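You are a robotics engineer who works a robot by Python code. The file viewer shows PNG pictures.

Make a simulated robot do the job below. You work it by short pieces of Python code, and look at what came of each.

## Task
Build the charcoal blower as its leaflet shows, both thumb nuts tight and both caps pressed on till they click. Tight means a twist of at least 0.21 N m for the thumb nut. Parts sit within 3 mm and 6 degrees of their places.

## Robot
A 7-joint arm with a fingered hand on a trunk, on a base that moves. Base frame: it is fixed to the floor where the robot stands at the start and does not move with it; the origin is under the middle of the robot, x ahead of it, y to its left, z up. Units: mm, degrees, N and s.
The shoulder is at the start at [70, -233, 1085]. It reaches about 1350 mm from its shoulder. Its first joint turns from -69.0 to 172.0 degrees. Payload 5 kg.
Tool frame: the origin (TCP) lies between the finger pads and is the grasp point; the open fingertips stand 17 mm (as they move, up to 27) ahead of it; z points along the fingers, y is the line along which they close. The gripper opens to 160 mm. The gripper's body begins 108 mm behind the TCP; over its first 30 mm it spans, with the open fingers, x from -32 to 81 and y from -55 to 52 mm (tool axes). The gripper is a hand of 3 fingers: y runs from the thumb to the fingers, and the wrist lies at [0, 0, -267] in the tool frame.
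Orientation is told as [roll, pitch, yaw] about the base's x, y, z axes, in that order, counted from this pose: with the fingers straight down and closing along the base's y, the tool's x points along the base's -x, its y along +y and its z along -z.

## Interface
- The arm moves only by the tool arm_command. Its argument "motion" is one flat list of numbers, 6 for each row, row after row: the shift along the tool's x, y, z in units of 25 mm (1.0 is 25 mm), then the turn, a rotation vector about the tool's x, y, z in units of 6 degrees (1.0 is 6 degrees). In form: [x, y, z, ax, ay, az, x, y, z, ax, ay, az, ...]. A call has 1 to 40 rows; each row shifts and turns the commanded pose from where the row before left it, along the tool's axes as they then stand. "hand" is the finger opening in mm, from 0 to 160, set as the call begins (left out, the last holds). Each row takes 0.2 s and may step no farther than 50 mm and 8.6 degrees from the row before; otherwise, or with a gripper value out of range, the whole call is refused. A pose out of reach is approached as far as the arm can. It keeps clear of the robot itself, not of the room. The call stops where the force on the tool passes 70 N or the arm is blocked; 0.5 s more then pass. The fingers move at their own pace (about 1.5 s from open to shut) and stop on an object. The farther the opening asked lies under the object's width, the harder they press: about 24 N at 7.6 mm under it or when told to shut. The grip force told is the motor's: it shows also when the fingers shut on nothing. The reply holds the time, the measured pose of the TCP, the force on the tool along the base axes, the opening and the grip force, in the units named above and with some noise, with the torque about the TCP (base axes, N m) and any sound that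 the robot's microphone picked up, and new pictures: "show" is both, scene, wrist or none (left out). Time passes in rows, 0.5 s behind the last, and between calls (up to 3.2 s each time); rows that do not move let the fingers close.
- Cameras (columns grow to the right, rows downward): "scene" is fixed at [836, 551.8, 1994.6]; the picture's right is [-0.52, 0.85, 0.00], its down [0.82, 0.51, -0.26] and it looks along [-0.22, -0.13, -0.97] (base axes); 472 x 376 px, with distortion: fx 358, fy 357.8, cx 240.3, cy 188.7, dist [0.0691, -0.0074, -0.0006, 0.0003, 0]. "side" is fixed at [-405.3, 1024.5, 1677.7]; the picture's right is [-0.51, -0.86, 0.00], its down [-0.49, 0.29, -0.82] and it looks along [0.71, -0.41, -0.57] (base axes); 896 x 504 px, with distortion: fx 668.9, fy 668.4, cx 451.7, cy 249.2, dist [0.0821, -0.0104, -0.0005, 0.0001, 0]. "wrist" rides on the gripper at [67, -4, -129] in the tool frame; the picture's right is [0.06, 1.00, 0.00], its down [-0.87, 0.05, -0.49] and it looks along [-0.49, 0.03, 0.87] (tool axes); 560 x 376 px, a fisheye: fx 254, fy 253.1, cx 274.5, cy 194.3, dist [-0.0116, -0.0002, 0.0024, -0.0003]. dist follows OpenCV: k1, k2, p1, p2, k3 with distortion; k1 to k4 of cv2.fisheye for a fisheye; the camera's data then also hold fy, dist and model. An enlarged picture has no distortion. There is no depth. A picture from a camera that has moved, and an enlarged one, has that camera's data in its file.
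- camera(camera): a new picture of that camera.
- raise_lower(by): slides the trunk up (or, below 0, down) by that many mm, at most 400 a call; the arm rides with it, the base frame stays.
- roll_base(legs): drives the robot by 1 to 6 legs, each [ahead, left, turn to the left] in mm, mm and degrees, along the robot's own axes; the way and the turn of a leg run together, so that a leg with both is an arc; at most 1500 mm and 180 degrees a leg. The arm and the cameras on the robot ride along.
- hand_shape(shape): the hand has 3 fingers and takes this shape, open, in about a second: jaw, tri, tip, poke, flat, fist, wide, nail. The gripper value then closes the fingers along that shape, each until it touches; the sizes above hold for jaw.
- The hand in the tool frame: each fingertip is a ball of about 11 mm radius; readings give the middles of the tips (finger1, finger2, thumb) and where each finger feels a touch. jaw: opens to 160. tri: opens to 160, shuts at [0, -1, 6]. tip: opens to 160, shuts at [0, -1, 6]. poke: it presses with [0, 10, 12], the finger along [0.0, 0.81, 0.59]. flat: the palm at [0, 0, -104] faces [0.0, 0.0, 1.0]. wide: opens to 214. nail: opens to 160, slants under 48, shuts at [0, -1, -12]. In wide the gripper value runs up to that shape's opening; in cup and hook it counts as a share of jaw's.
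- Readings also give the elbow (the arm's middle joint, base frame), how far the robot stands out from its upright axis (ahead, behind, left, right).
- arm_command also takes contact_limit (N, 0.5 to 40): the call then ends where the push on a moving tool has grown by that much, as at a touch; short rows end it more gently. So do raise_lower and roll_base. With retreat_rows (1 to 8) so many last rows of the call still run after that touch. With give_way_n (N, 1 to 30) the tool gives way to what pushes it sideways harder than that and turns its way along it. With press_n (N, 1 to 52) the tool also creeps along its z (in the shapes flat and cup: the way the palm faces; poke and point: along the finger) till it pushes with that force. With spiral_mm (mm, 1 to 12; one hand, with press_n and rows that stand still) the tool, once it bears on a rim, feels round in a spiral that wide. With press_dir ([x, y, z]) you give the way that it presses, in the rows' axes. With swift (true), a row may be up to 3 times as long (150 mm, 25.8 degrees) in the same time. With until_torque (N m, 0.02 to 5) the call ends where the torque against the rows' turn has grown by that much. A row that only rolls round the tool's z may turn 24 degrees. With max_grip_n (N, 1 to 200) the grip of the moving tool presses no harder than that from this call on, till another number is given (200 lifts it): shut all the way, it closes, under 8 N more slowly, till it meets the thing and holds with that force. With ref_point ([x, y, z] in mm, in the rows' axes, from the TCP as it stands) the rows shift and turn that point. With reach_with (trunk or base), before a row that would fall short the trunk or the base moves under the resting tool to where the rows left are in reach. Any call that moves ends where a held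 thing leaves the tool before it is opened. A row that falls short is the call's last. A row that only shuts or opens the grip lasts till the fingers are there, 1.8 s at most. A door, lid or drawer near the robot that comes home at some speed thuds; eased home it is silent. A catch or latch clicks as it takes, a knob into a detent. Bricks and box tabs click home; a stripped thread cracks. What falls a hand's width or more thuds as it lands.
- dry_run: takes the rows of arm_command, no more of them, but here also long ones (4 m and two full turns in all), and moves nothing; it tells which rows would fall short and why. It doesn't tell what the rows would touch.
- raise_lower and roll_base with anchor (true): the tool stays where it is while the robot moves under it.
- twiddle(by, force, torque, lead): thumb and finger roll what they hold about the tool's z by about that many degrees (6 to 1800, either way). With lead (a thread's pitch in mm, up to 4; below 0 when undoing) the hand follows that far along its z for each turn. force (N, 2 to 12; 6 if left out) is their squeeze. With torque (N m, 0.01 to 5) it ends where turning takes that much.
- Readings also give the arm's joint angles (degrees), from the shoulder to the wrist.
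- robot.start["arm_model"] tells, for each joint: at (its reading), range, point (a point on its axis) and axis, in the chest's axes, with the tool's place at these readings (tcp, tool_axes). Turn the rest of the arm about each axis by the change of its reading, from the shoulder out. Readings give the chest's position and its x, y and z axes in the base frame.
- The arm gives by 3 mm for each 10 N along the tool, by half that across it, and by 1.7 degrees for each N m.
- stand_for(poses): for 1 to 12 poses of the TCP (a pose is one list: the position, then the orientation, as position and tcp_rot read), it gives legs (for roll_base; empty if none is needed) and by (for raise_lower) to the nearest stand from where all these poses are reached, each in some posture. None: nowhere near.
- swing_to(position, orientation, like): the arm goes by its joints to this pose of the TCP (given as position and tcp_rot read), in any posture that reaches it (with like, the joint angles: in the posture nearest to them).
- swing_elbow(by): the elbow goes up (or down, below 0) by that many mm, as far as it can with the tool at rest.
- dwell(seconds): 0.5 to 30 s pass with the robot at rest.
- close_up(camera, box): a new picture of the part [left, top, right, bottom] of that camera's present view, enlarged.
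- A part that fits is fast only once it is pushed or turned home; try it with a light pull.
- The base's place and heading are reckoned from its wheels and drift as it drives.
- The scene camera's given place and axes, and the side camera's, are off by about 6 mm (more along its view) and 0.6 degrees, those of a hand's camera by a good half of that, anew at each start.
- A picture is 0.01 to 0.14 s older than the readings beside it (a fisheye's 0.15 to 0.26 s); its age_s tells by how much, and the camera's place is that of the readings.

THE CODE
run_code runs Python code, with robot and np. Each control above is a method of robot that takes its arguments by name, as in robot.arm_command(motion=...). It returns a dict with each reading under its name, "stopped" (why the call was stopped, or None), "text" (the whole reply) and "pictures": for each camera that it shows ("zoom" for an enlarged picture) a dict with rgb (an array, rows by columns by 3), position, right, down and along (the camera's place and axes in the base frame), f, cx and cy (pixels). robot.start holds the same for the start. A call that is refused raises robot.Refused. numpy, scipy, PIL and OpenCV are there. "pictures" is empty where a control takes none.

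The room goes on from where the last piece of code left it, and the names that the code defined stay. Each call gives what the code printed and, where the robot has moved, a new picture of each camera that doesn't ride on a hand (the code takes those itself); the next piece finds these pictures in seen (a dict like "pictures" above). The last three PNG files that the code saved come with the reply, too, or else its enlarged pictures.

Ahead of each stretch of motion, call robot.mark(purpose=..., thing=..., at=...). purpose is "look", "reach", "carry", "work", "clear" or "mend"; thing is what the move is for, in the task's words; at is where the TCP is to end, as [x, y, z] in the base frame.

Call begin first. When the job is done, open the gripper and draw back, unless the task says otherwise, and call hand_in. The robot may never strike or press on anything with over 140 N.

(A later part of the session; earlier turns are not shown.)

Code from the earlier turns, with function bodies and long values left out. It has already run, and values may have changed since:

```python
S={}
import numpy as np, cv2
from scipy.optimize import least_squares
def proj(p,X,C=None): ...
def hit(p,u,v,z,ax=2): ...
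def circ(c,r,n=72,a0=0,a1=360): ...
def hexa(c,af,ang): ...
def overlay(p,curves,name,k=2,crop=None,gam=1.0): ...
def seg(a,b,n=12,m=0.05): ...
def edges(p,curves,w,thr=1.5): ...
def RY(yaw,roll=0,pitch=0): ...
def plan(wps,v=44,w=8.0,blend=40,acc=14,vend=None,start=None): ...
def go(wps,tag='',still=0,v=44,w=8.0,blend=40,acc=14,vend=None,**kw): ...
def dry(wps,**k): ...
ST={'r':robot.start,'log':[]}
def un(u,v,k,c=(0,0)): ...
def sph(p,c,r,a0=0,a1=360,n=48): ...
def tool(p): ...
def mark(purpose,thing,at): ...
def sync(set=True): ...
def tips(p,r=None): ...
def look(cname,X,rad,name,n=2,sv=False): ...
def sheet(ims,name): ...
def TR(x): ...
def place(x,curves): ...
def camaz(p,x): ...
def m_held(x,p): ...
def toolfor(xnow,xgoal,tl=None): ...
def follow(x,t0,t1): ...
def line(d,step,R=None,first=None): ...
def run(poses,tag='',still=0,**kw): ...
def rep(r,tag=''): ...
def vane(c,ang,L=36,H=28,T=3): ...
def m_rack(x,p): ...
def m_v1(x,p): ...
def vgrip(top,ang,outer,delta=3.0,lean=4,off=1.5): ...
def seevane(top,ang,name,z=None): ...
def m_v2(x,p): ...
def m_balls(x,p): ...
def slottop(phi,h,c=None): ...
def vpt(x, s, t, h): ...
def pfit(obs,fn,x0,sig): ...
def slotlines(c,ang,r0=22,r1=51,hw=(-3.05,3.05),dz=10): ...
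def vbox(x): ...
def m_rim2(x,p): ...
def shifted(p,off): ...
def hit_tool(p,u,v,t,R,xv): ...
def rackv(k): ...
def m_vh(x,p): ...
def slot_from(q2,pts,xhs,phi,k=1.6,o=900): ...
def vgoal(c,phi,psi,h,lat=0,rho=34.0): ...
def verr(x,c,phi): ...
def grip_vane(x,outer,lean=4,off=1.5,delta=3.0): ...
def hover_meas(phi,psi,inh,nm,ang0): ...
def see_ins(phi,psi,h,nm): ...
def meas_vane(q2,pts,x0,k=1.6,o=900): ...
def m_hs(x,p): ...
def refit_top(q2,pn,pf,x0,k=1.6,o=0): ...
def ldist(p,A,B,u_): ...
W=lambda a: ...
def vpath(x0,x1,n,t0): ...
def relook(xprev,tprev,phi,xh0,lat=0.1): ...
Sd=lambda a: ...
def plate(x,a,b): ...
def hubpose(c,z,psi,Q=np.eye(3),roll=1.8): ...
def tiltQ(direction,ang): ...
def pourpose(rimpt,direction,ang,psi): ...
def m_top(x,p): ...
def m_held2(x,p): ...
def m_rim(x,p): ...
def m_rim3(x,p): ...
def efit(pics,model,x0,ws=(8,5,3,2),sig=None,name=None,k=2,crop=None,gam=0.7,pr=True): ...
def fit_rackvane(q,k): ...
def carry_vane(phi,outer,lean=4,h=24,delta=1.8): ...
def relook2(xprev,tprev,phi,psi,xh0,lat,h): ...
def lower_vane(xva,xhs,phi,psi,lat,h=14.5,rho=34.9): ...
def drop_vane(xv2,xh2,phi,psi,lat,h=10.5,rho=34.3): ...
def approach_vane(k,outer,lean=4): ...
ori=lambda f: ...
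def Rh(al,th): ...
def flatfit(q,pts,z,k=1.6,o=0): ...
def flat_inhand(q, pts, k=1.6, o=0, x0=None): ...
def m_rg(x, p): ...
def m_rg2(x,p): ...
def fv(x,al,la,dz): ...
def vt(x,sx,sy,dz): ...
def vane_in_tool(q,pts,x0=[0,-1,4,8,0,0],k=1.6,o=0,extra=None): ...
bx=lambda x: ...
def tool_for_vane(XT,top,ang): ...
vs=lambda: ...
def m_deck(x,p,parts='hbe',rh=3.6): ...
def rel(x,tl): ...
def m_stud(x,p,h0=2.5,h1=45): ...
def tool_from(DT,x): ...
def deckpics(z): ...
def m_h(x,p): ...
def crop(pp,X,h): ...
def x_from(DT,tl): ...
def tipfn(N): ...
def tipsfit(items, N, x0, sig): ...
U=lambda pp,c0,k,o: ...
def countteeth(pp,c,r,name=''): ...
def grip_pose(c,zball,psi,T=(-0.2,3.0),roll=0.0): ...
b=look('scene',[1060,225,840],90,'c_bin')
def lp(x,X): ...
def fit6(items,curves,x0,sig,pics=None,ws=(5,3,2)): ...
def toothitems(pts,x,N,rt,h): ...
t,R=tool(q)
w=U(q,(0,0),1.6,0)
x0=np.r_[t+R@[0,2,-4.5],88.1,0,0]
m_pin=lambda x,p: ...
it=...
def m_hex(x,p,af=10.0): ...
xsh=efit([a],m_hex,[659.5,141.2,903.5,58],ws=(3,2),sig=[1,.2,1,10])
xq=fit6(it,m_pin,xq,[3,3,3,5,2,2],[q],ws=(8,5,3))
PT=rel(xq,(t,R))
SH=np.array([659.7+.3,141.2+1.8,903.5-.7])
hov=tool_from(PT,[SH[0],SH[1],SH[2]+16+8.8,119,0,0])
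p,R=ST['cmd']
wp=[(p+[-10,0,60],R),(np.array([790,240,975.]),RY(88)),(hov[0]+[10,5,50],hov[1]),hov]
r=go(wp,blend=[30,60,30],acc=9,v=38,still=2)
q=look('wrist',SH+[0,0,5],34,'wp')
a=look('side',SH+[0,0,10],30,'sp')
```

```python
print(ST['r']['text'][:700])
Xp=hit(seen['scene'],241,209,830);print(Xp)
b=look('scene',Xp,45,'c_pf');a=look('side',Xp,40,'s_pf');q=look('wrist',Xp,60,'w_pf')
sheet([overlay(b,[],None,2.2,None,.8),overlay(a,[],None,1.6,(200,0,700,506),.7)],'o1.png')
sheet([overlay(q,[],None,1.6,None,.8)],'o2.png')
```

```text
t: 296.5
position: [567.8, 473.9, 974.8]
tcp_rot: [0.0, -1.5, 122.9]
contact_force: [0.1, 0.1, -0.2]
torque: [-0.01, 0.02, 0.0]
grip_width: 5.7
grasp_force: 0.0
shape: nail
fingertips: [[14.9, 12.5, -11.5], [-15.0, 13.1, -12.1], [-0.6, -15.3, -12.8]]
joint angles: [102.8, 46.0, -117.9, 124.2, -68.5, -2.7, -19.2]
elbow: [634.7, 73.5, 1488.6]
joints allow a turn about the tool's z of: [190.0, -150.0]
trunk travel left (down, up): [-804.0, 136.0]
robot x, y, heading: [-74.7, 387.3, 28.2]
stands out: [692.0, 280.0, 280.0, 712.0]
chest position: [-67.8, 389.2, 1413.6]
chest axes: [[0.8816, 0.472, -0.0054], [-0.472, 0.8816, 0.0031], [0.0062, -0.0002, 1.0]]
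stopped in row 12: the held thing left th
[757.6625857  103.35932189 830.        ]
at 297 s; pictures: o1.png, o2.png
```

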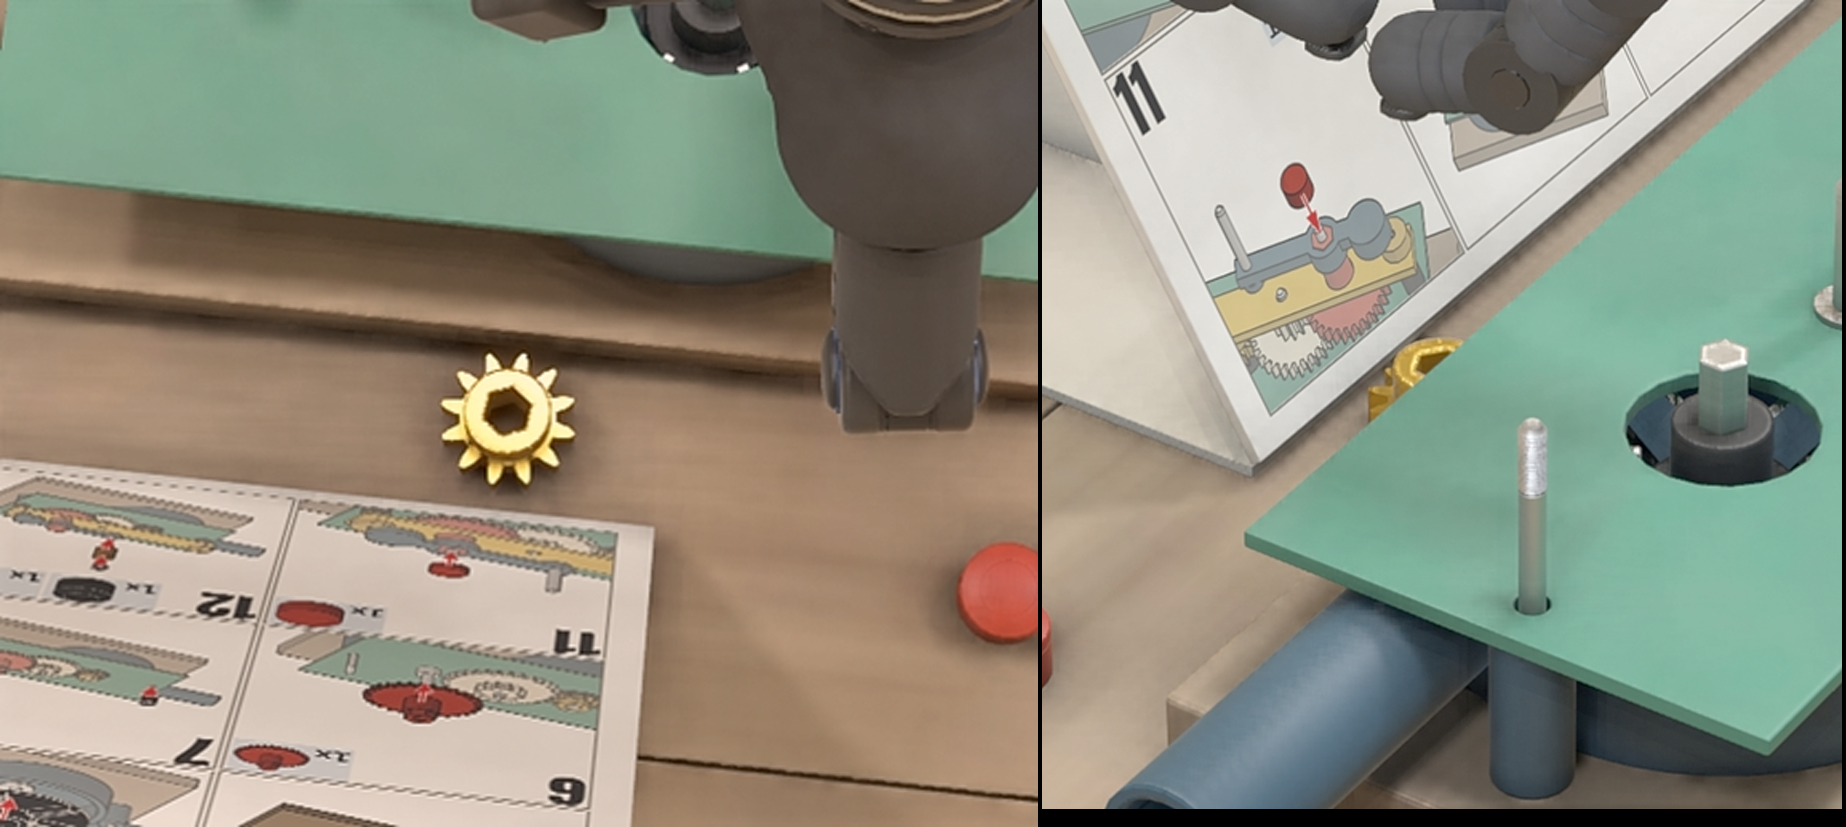

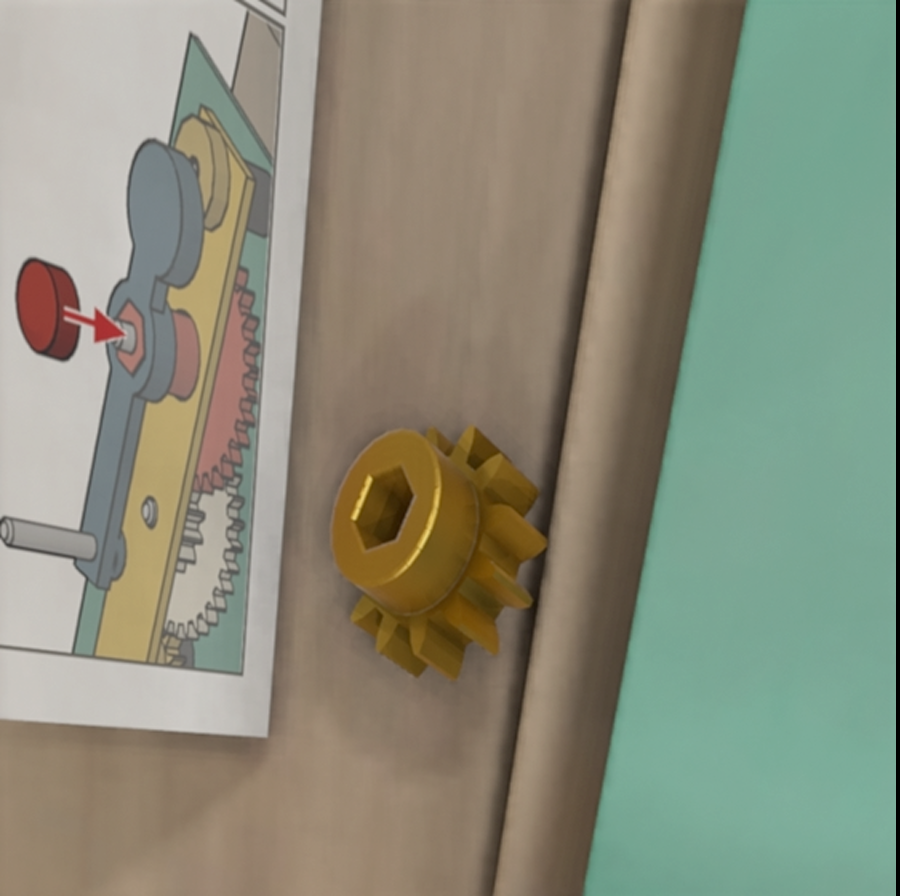

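```python
c=U(b,(0,0),2.2,0)
xpf=tipsfit([c(491,353),c(525,353),c(573,399),c(574,434),c(526,484),c(491,485),c(442,437),c(442,402)],12,[758,103,830.3,10,17,8.8],[5,5,.05,20,.3,.2])
print('leaflet corner',hit(b,*un(655,526,2.2),823.5),hit(b,*un(0,458,2.2),823.5),'board',hit(b,*un(500,333,2.2),839.5))
PF=np.r_[xpf[:2]+[0.5,2.0],821.0]
Rd=RY(0,9);TH_=np.array([0,-77,4.7])
hov=PF+[0,0,17.6+9.6+22]-Rd@TH_
p,R=ST['cmd']
mark('mend','brass pinion',hov)
wp=[(np.array([745,190,985.]),RY(30,6)),(hov+[0,0,75],Rd),(hov,Rd)]
print(dry(wp))
r=go(wp,blend=[25,30],hand=130,still=2,acc=9);sync();print(r['fingertips'])
q=look('wrist',PF+[0,0,22],40,'wp');a=look('side',PF+[0,30,60],90,'sp');b=look('scene',PF+[0,0,25],40,'cp')
sheet([overlay(q,[],None,1.6,None,.7),overlay(a,[],None,1.7,(200,0,700,506),.6)],'o1.png')
```

```text
pfit [758.73 101.7  830.3   25.58  16.96   8.8 ] [ -0.6   1.   -0.1  -0.2   1.6  -1.5   2.4  -1.8 -11.8  -0.1   4.1  -0.5   2.8   1.5   1.6   1.7]
pfit [758.93 100.62 830.3   21.83  17.07   8.8 ] [-0.7  0.4 -0.1  0.2  0.4  0.5  0.2  0.4  0.3 -0.4  0.  -0.6  0.  -0.2 -0.1 -0.1]
leaflet corner [780.92060815 139.80140211 823.5       ] [781.04108643 -24.95748288 823.5       ] board [739.52112533  96.57376888 839.5       ]
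18 every row is in reach
fingertips at the last pose, as now bent (base frame): [[590.0, 486.0, 902.0], [617.0, 500.0, 902.0], [615.0, 469.0, 899.0]]
None
 t 301.1 p [760.  177.8 887.8] rpy [ 9.1 -0.1  0.2] F [-0.2 -0.4 -0.4] T [-0.01 -0.   -0.02] w 128.4 g 0.1  ['mean force: [0.62, -0.16, -0.51]']
true [760.  176.8 887.8] [ 9.02 -0.2   0.14] -cmd [ 0.6 -1.1  0.9] -read [-0. -1. -0.]
[[15.6, 75.1, 6.0], [-14.9, 75.2, 6.0], [0.2, -76.9, 4.9]]
at 301 s; pictures: scene, side, o1.png
```

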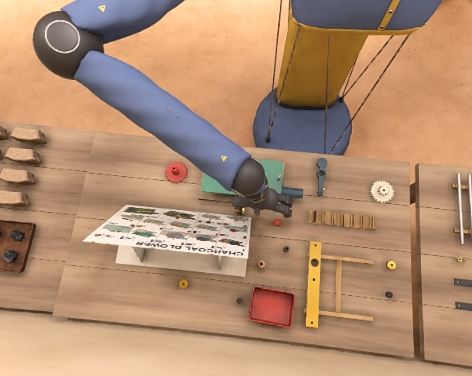

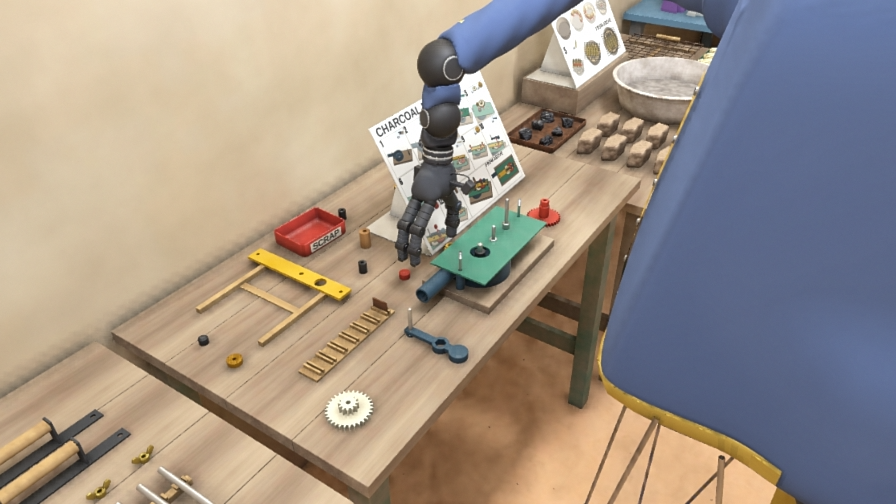

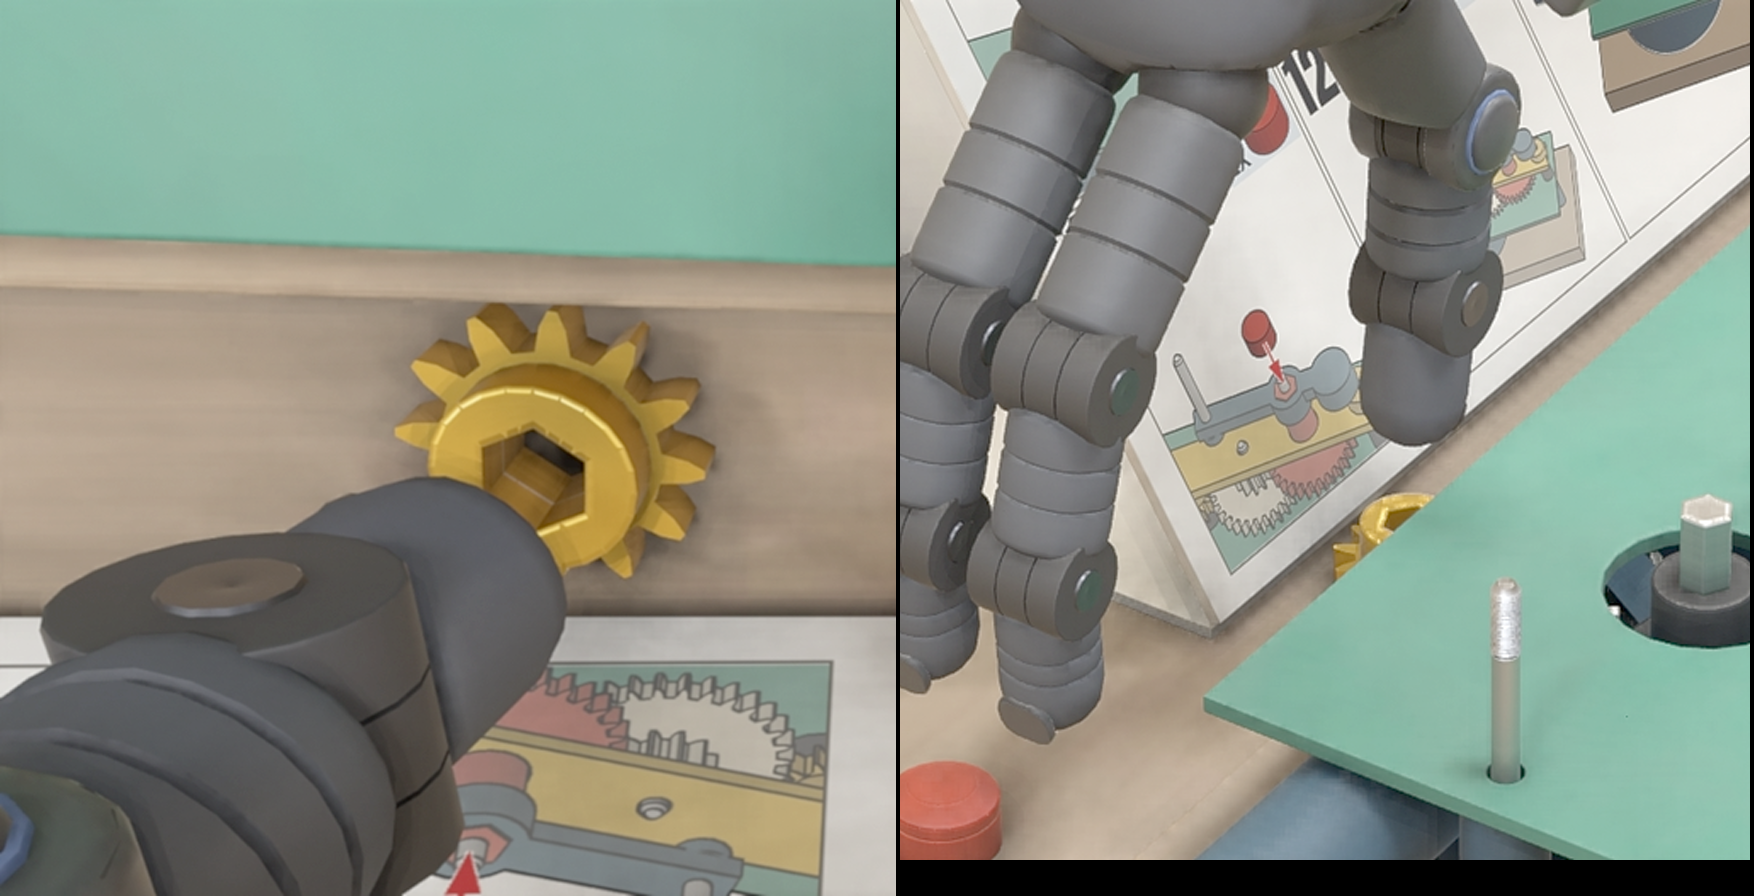

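```python
w=U(q,(0,0),1.6,0)
xw_=tipsfit([w(475,320),w(554,312),w(637,328),w(686,391),w(701,463),w(681,535),w(622,574),w(415,367),w(397,431)],12,[759,110,829.8,22,17,8.8],[5,10,2,20,.1,.2])
T=tips(q);print(T[2].round(1),proj(q,(PF+[0,0,22])[None])*1.6)
sheet([overlay(q,[circ(xw_[:3]+[0,0,8.8],10.8,48),sph(q,T[2],11.5)],None,1.6,None,.7),overlay(b,[circ(xpf[:3],17,48)],None,2,None,.7)],'o1.png')
```

```text
pfit [761.19 104.84 823.    11.02  16.8    8.8 ] [ -2.7  12.5 -11.   -1.7 -13.2  -7.1  -0.5 -20.   16.8  16.6   8.2   4.9 -38.4  -5.1  14.5  20.3  25.8 -19.7]
pfit [761.25 103.55 822.67   6.37  16.79   8.8 ] [ -4.3   7.9 -10.4  -2.9 -12.6  -4.6  -1.9 -14.7   8.4  22.2  -3.2   8.4  -6.   -1.8   9.3  13.5  20.6 -26.5]
[760.1 101.7 870.9] [[521.66349525 490.73443028]]
at 301 s; pictures: o1.png
```

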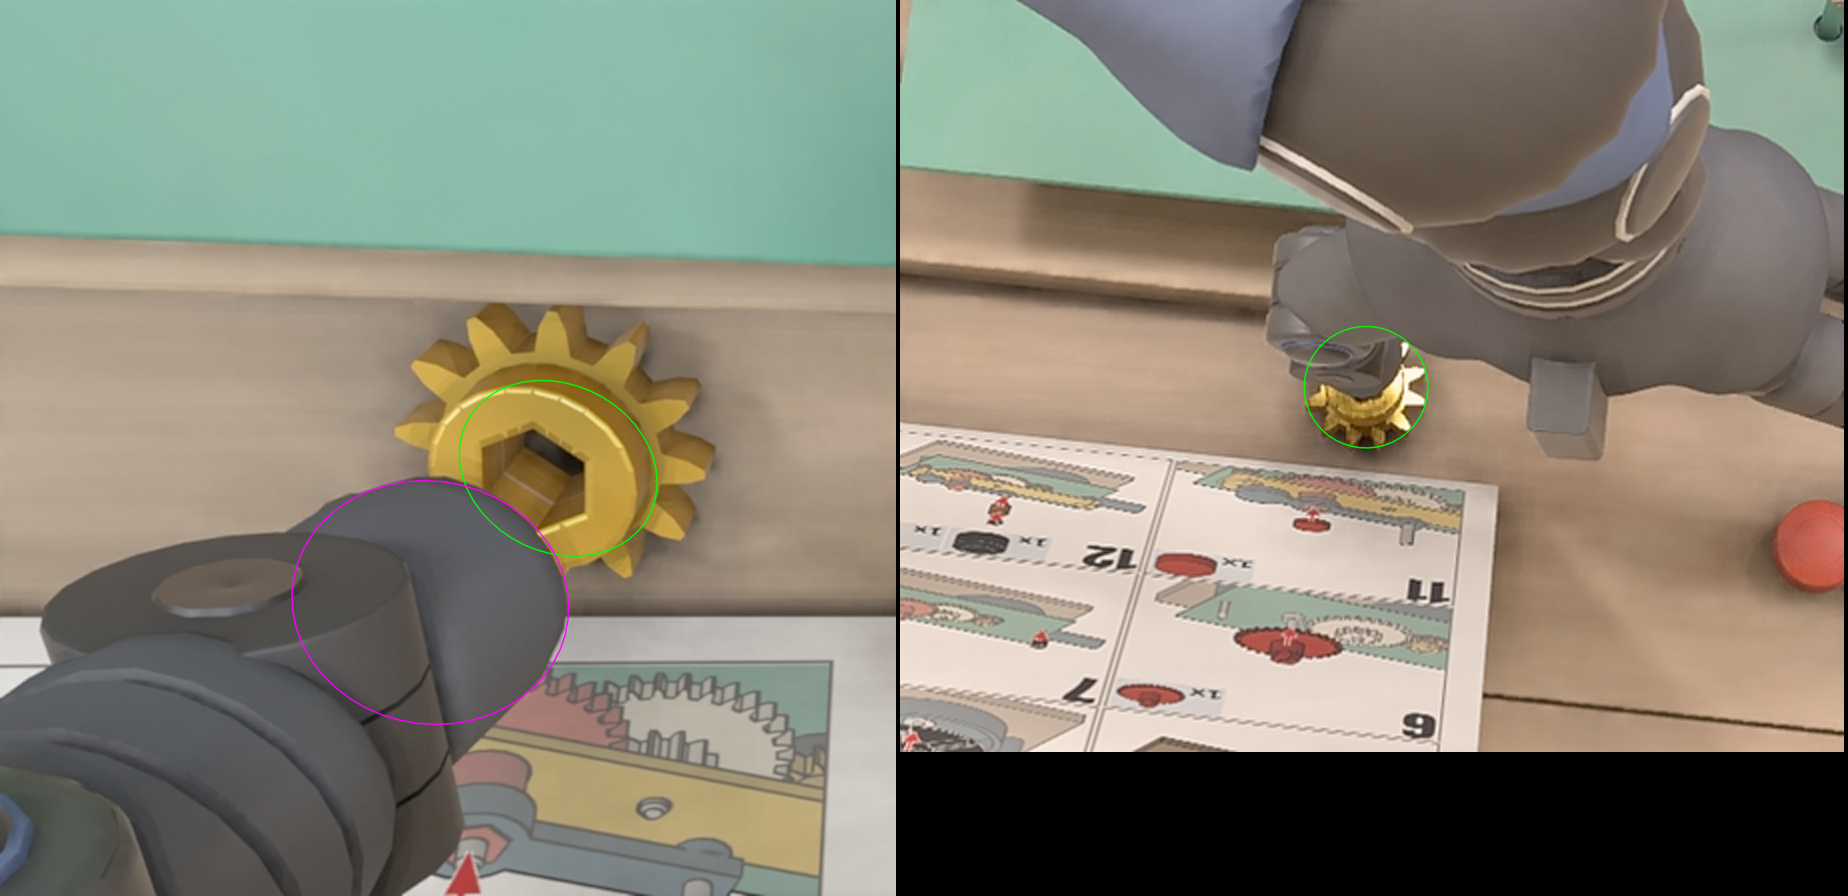

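```python
Xb=hit(q,*un(533,478,1.6),838.6);print(Xb,Xb-T[2])
ST['cmd']=(tool(q)[0],ST['cmd'][1]);p,R=ST['cmd'];d=Xb+[0,0,9.6]-T[2]
mark('mend','brass pinion',p+d)
r=run([(p+np.r_[d[:2],d[2]*s],R) for s in(.2,.42,.62,.78,.88,.95,1.02,1.09,1.16)],contact_limit=2.2)
pd=list(R.T@[0,0,-1.])
p,R=ST['cmd'];TB=Xb.copy()
mark('mend','brass pinion',p+[0,62,0])
dx=760.2-Xb[0]
r=run([(p,R)]*2+[(p+[dx*min(1,s/20),s,0],R) for s in(2,6,12,20,30,40,50,58,62)],press_n=3,press_dir=pd);print(r.get('touch'))
b=look('scene',[765,190,830],60,'cp');q=look('wrist',[760,165,838],50,'wp');T=tips(q)
sheet([overlay(q,[],None,1.6,None,.7),overlay(b,[],None,2,None,.7)],'o1.png')
```

```text
[759.55297215 102.67290038 838.6       ] [ -0.52037507   1.00887548 -32.25198579]
 t 303.1 p [757.8 177.8 868. ] rpy [ 8.9 -0.1  0.2] F [0.3 1.1 0.7] T [-0.1   0.02 -0.01] w 128.4 g 0.1 STOP stopped in row 7: the force on the tool changed by as much as was asked; the commanded pose now lies on the row's line, as far along as the tool got ['touch: [-, -, [0.8, -86.0, 16.3]]']
 t 305.8 p [760.7 241.1 867.4] rpy [ 8.6 -0.1  0.2] F [0.2 0.8 3.5] T [-0.26  0.03  0.  ] w 129.3 g 0.0  ['touch: [-, -, [0.3, -85.6, 17.1]]']
[None, None, [0.3, -85.6, 17.1]]
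at 306 s; pictures: scene, side, o1.png
```

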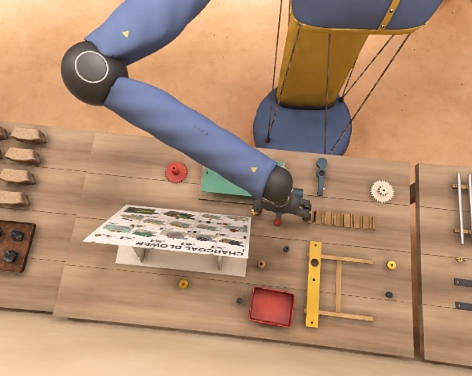

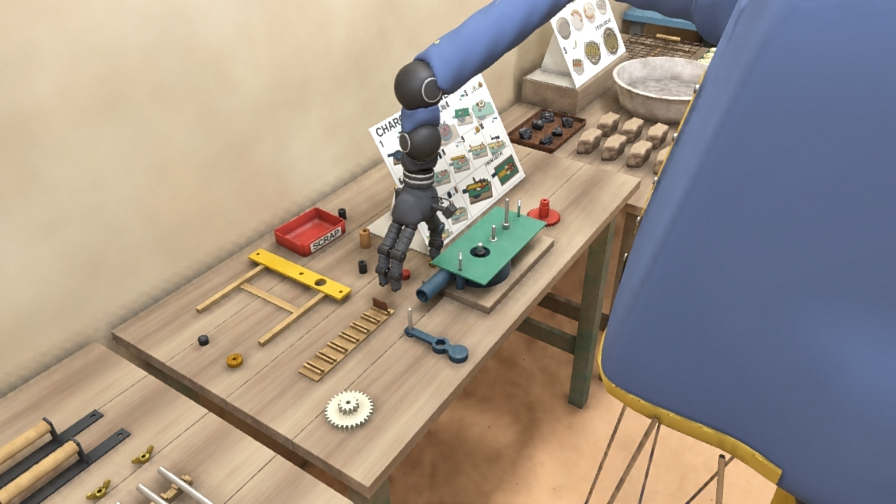

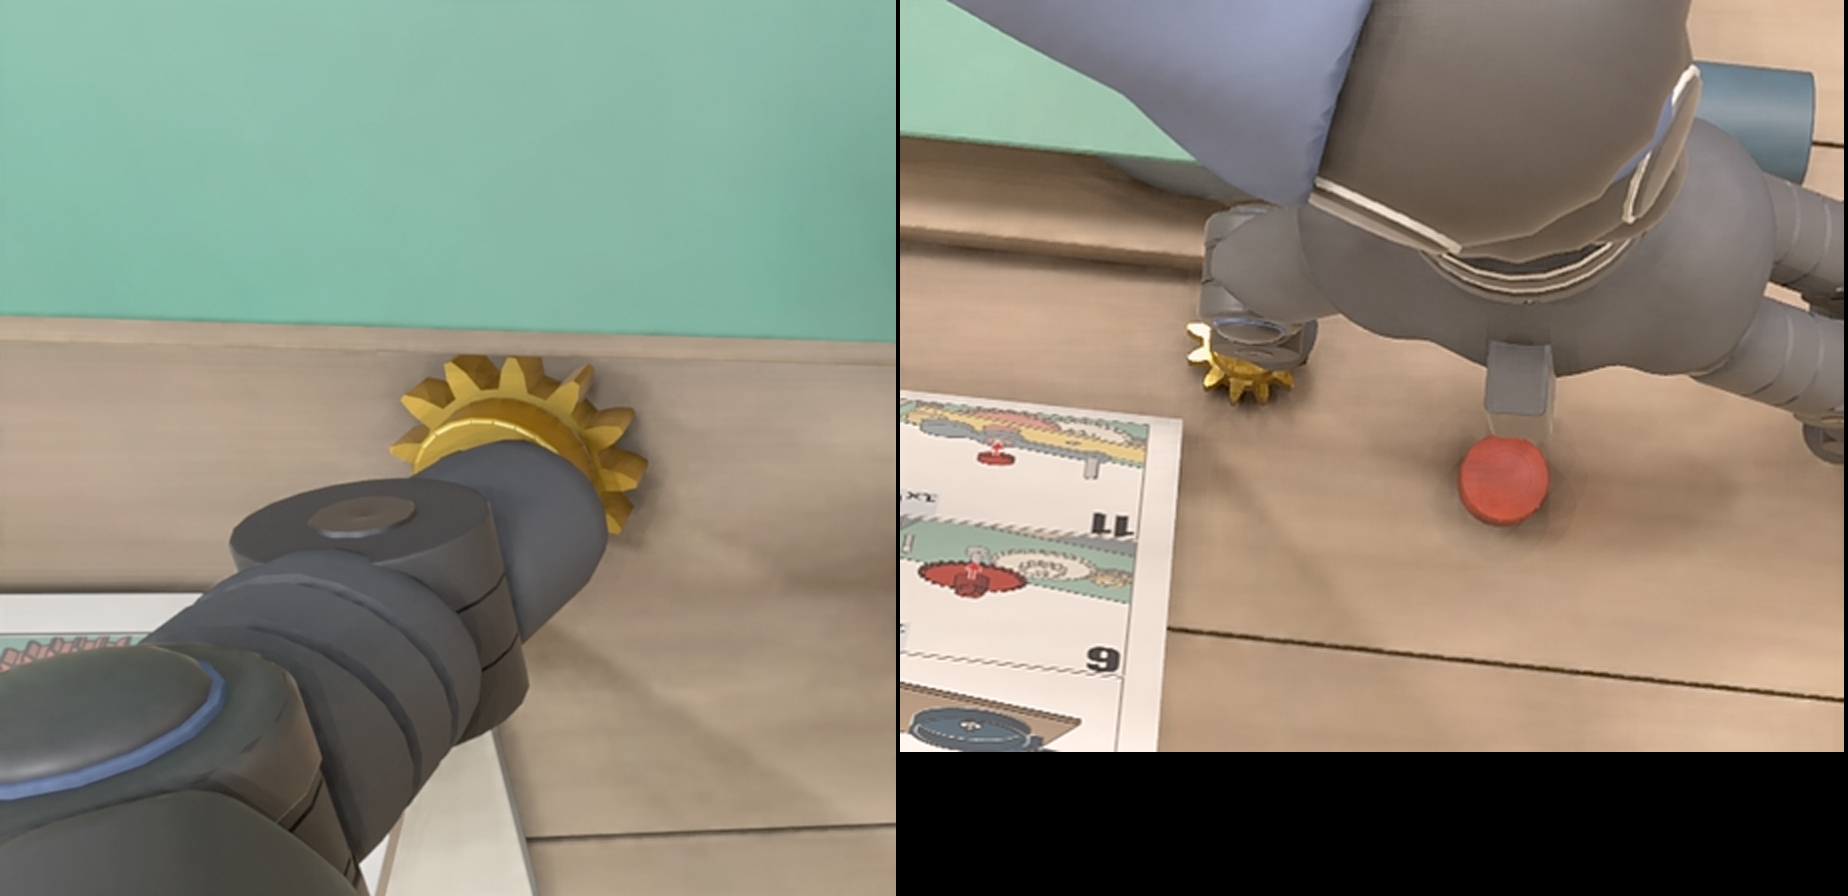

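```python
c=U(b,(0,0),2,900)
xpf=tipsfit([c(1187,328),c(1188,357),c(1204,386),c(1233,403),c(1265,401),c(1292,381)],12,[759,160,830.3,22,17,8.8],[5,10,.05,20,.1,.2]);print(T[2].round(1))
p,R=ST['cmd'];dv=xpf[1]
wp=[(p+[759.3-xpf[0],15,0],R),(p+[759.3-xpf[0],256-dv,0],R),(p+[797-xpf[0],296-dv,0],R)]
mark('mend','brass pinion',wp[-1][0])
ps=plan(wp,v=11,blend=[5,14],acc=4)
r=run(ps,press_n=3,press_dir=pd);print(r.get('touch'))
b=look('scene',[790,280,830],60,'cp');a=look('side',[797,296,835],50,'sp');q=look('wrist',[797,296,838],50,'wp');T=tips(q)
sheet([overlay(q,[],None,1.4,None,.7),overlay(a,[],None,1.5,(150,0,750,506),.7)],'o1.png')
```

```text
pfit [758.5  156.37 830.3   30.33  17.04   8.8 ] [ 1.7  3.   3.9  4.1  6.2  1.9 -8.3 -6.6 -9.1  0.1  5.7 -2.6]
pfit [758.98 154.9  830.3   22.71  17.03   8.8 ] [-0.4 -0.4 -0.3  0.9  0.2 -0.1  0.  -1.   0.2 -0.5  0.3  1.1]
[760.2 163.8 850.8]
 t 309.6 p [798.5 382.3 867.2] rpy [ 8.6 -0.1  0.1] F [ 0.2 -1.7  2.1] T [-0.23  0.02 -0.02] w 129.2 g 0.1  ['touch: [-, -, [0.1, -85.1, 15.7]]']
[None, None, [0.1, -85.1, 15.7]]
at 310 s; pictures: scene, side, o1.png
```

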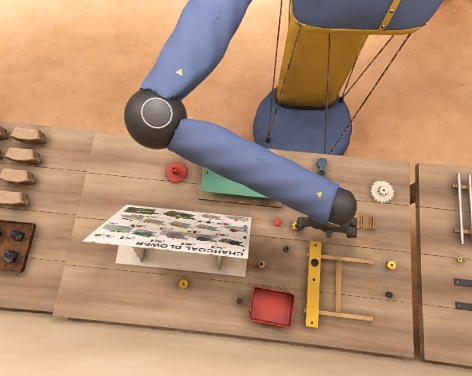

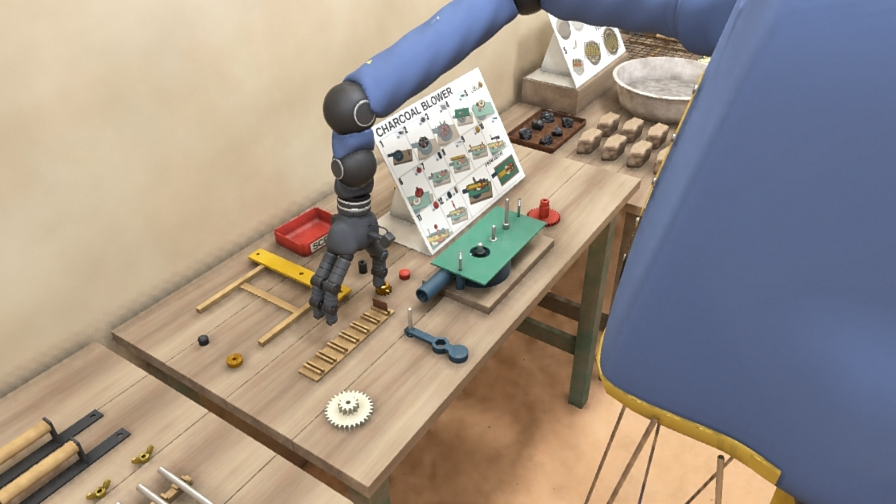

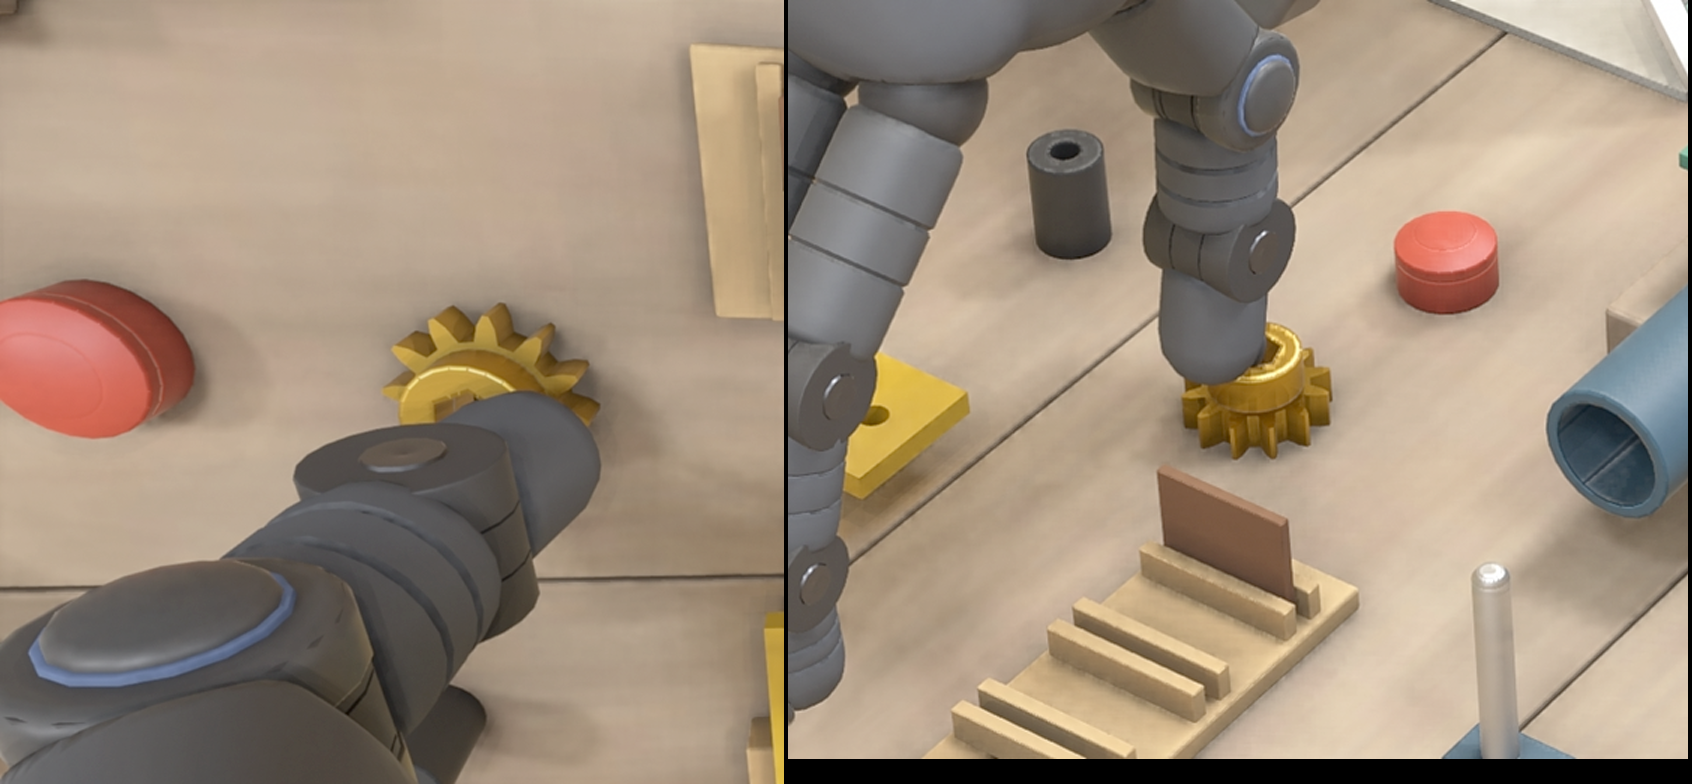

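```python
s=U(a,(150,0),1.5,788)
def tipsfit2(items,N,x0,sig):
    best=None
    for ph in np.arange(0,360/N,360/N/6):
        x=np.array(x0,float);x[3]=ph
        for it in range(3):
            obs=[]
            for pp,uv_,lo in items:
                X=hit(pp,*uv_,x[2]-(x[5] if lo else 0));a_=np.degrees(np.arctan2(X[1]-x[1],X[0]-x[0]));obs.append((pp,(round((a_-x[3])/(360/N)),lo),np.array(uv_)))
            f=lambda y:np.r_[np.concatenate([proj(pp,tipfn(N)(y,*k))[0]-uv_ for pp,k,uv_ in obs]),(y-np.r_[x0[:3],ph,x0[4:]])/sig]
            s_=least_squares(f,x);x=s_.x
        if best is None or s_.cost<best.cost: best=s_
    x=best.x;x[3]%=360/N;print('tips',x.round(2),np.abs(best.fun[:-6]).max().round(1));return x
xpf=tipsfit2([s(1235,426),s(1238,458,1),s(1271,424),s(1274,457,1),s(1307,413),s(1310,444,1),s(1328,392),s(1331,424,1),s(1200,416),s(1203,447,1),s(1182,397),s(1331,368)],12,[791,289,830.3,0,17,8.8],np.array([5,5,.1,20,.1,.2]))
b2=look('scene',[720,290,850],70,'cp2')
sheet([overlay(a,[circ(xpf[:3],17,48)],None,1.5,(150,0,750,506),.7),overlay(b2,[],None,2,None,.7)],'o1.png')
sc=S['c_house'];sheet([overlay(sc,[np.array([[716,150,866],[716,330,866]]),np.array([[684,320,866],[730,320,866]])],None,2,None,.7)],'o2.png')
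```

```text
tips [796.37 289.36 830.3   20.54  16.91   8.86] 1.7
at 310 s; pictures: o1.png, o2.png
```

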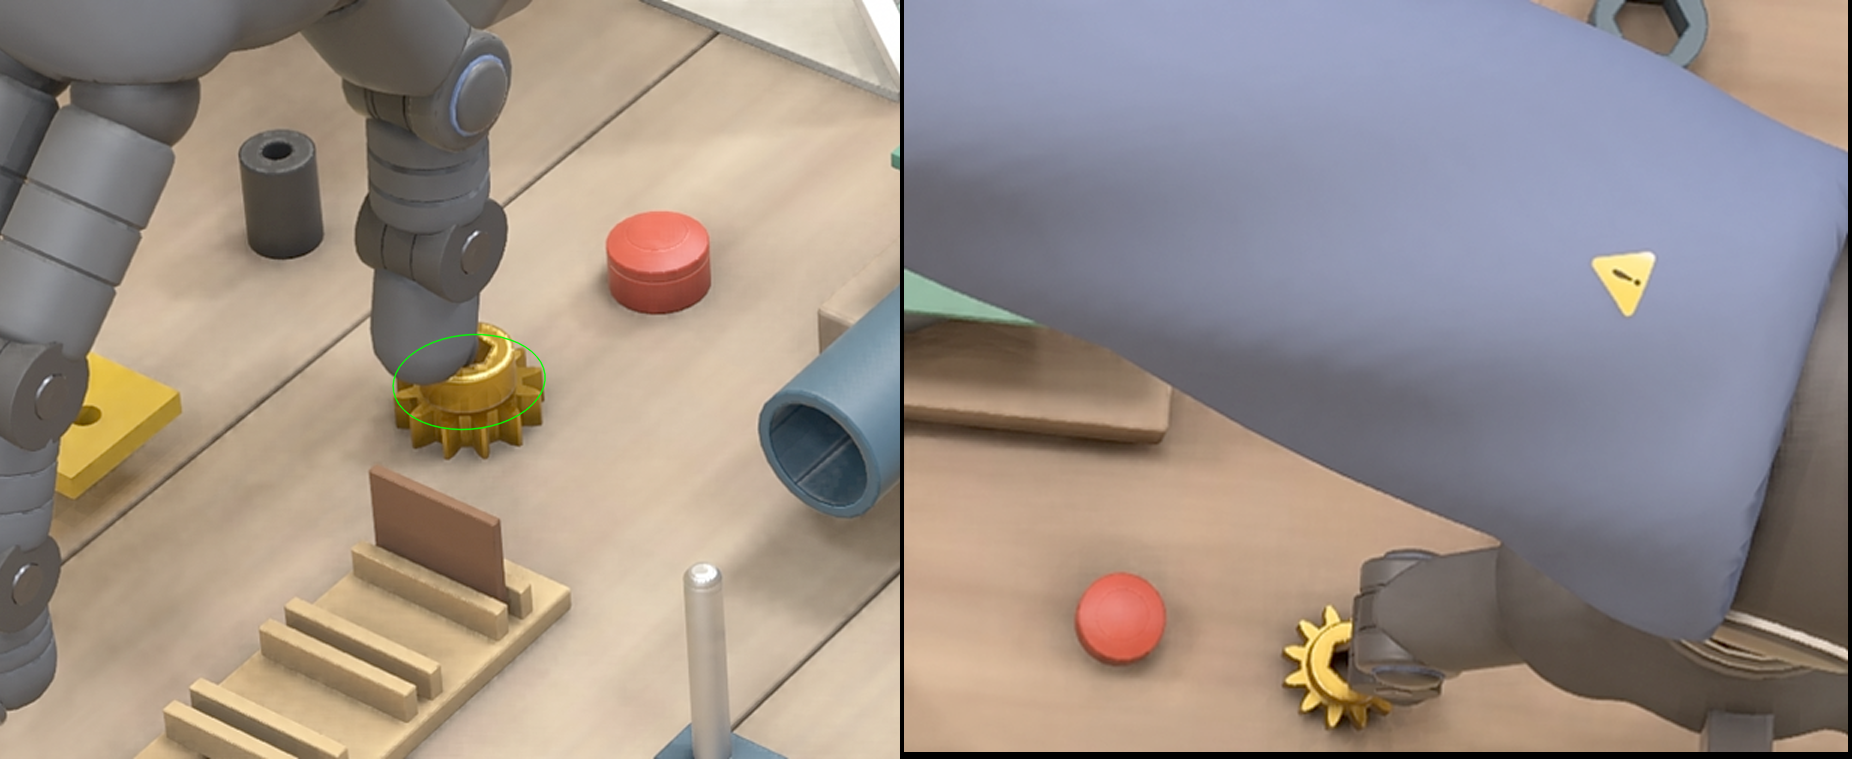

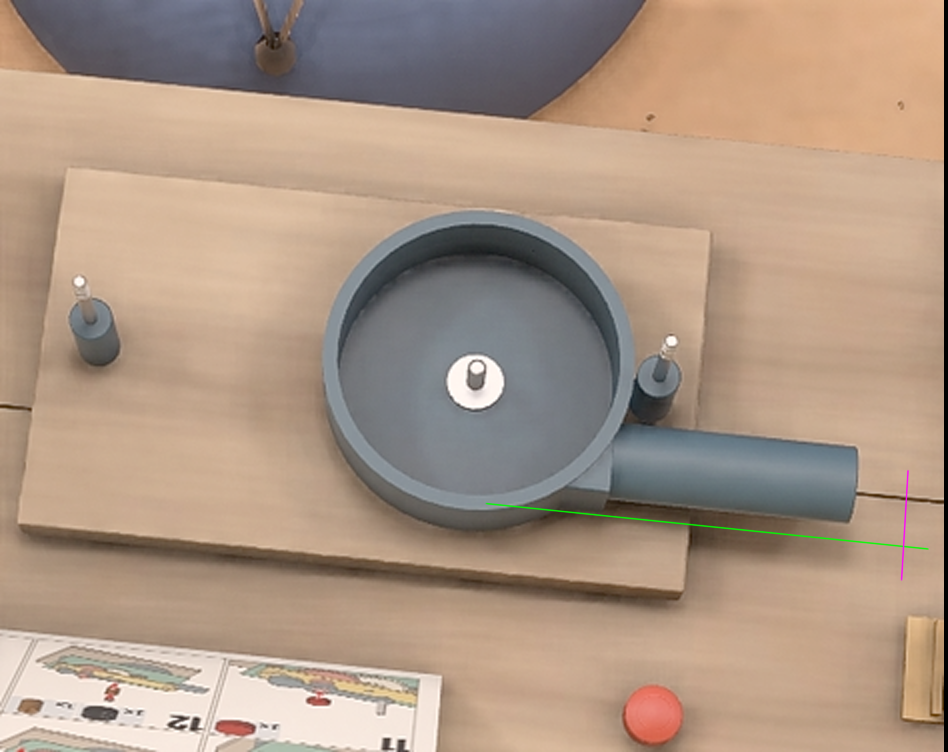

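```python
p,R=ST['cmd'];PF=np.array([797.4,292.4,820.7]);psi=95.5;Rn=RY(psi,2.5)
tg=PF-Rn@[0,1.2,-2.2]
mark('mend','brass pinion',tg+[0,0,24])
r=run([(p+[0,0,6],R),(p+[0,0,16],R)])
wp=[(p+[0,-15,45],RY(20,7)),(np.r_[tg[:2]+[8,10],918],RY(85,3)),(tg+[0,0,60],Rn),(tg+[0,0,24],Rn)]
r=go(wp,blend=[20,20,20],hand=35,still=2);sync();print(r['fingertips'])
q=look('wrist',PF+[0,0,13],36,'wp');a=look('side',PF+[0,0,30],70,'sp')
sheet([overlay(q,[],None,1.6,None,.7),overlay(a,[],None,1.7,(200,0,700,506),.6)],'o1.png')
```

```text
t 310.3 p [798.9 383.1 881.6] rpy [9.2 0.  0.3] F [-0.2  0.8 -0.6] T [ 0.03 -0.    0.01] w 129.0 g 0.1  []
 t 314.2 p [796.7 291.4 840.4] rpy [ 2.4 -0.5 95.2] F [ 0.6 -0.2 -0.2] T [ 0.01 -0.02 -0.03] w 35.9 g 0.1  ['mean force: [0.36, -0.02, 0.43]']
true [794.9 291.2 840. ] [ 2.45 -0.51 95.19] -cmd [-3.6 -1.3 -2.5] -read [-1.8 -0.1 -0.4]
[[14.1, 28.3, -11.3], [-14.7, 27.9, -12.2], [0.5, -29.7, -13.8]]
at 314 s; pictures: scene, side, o1.png
```

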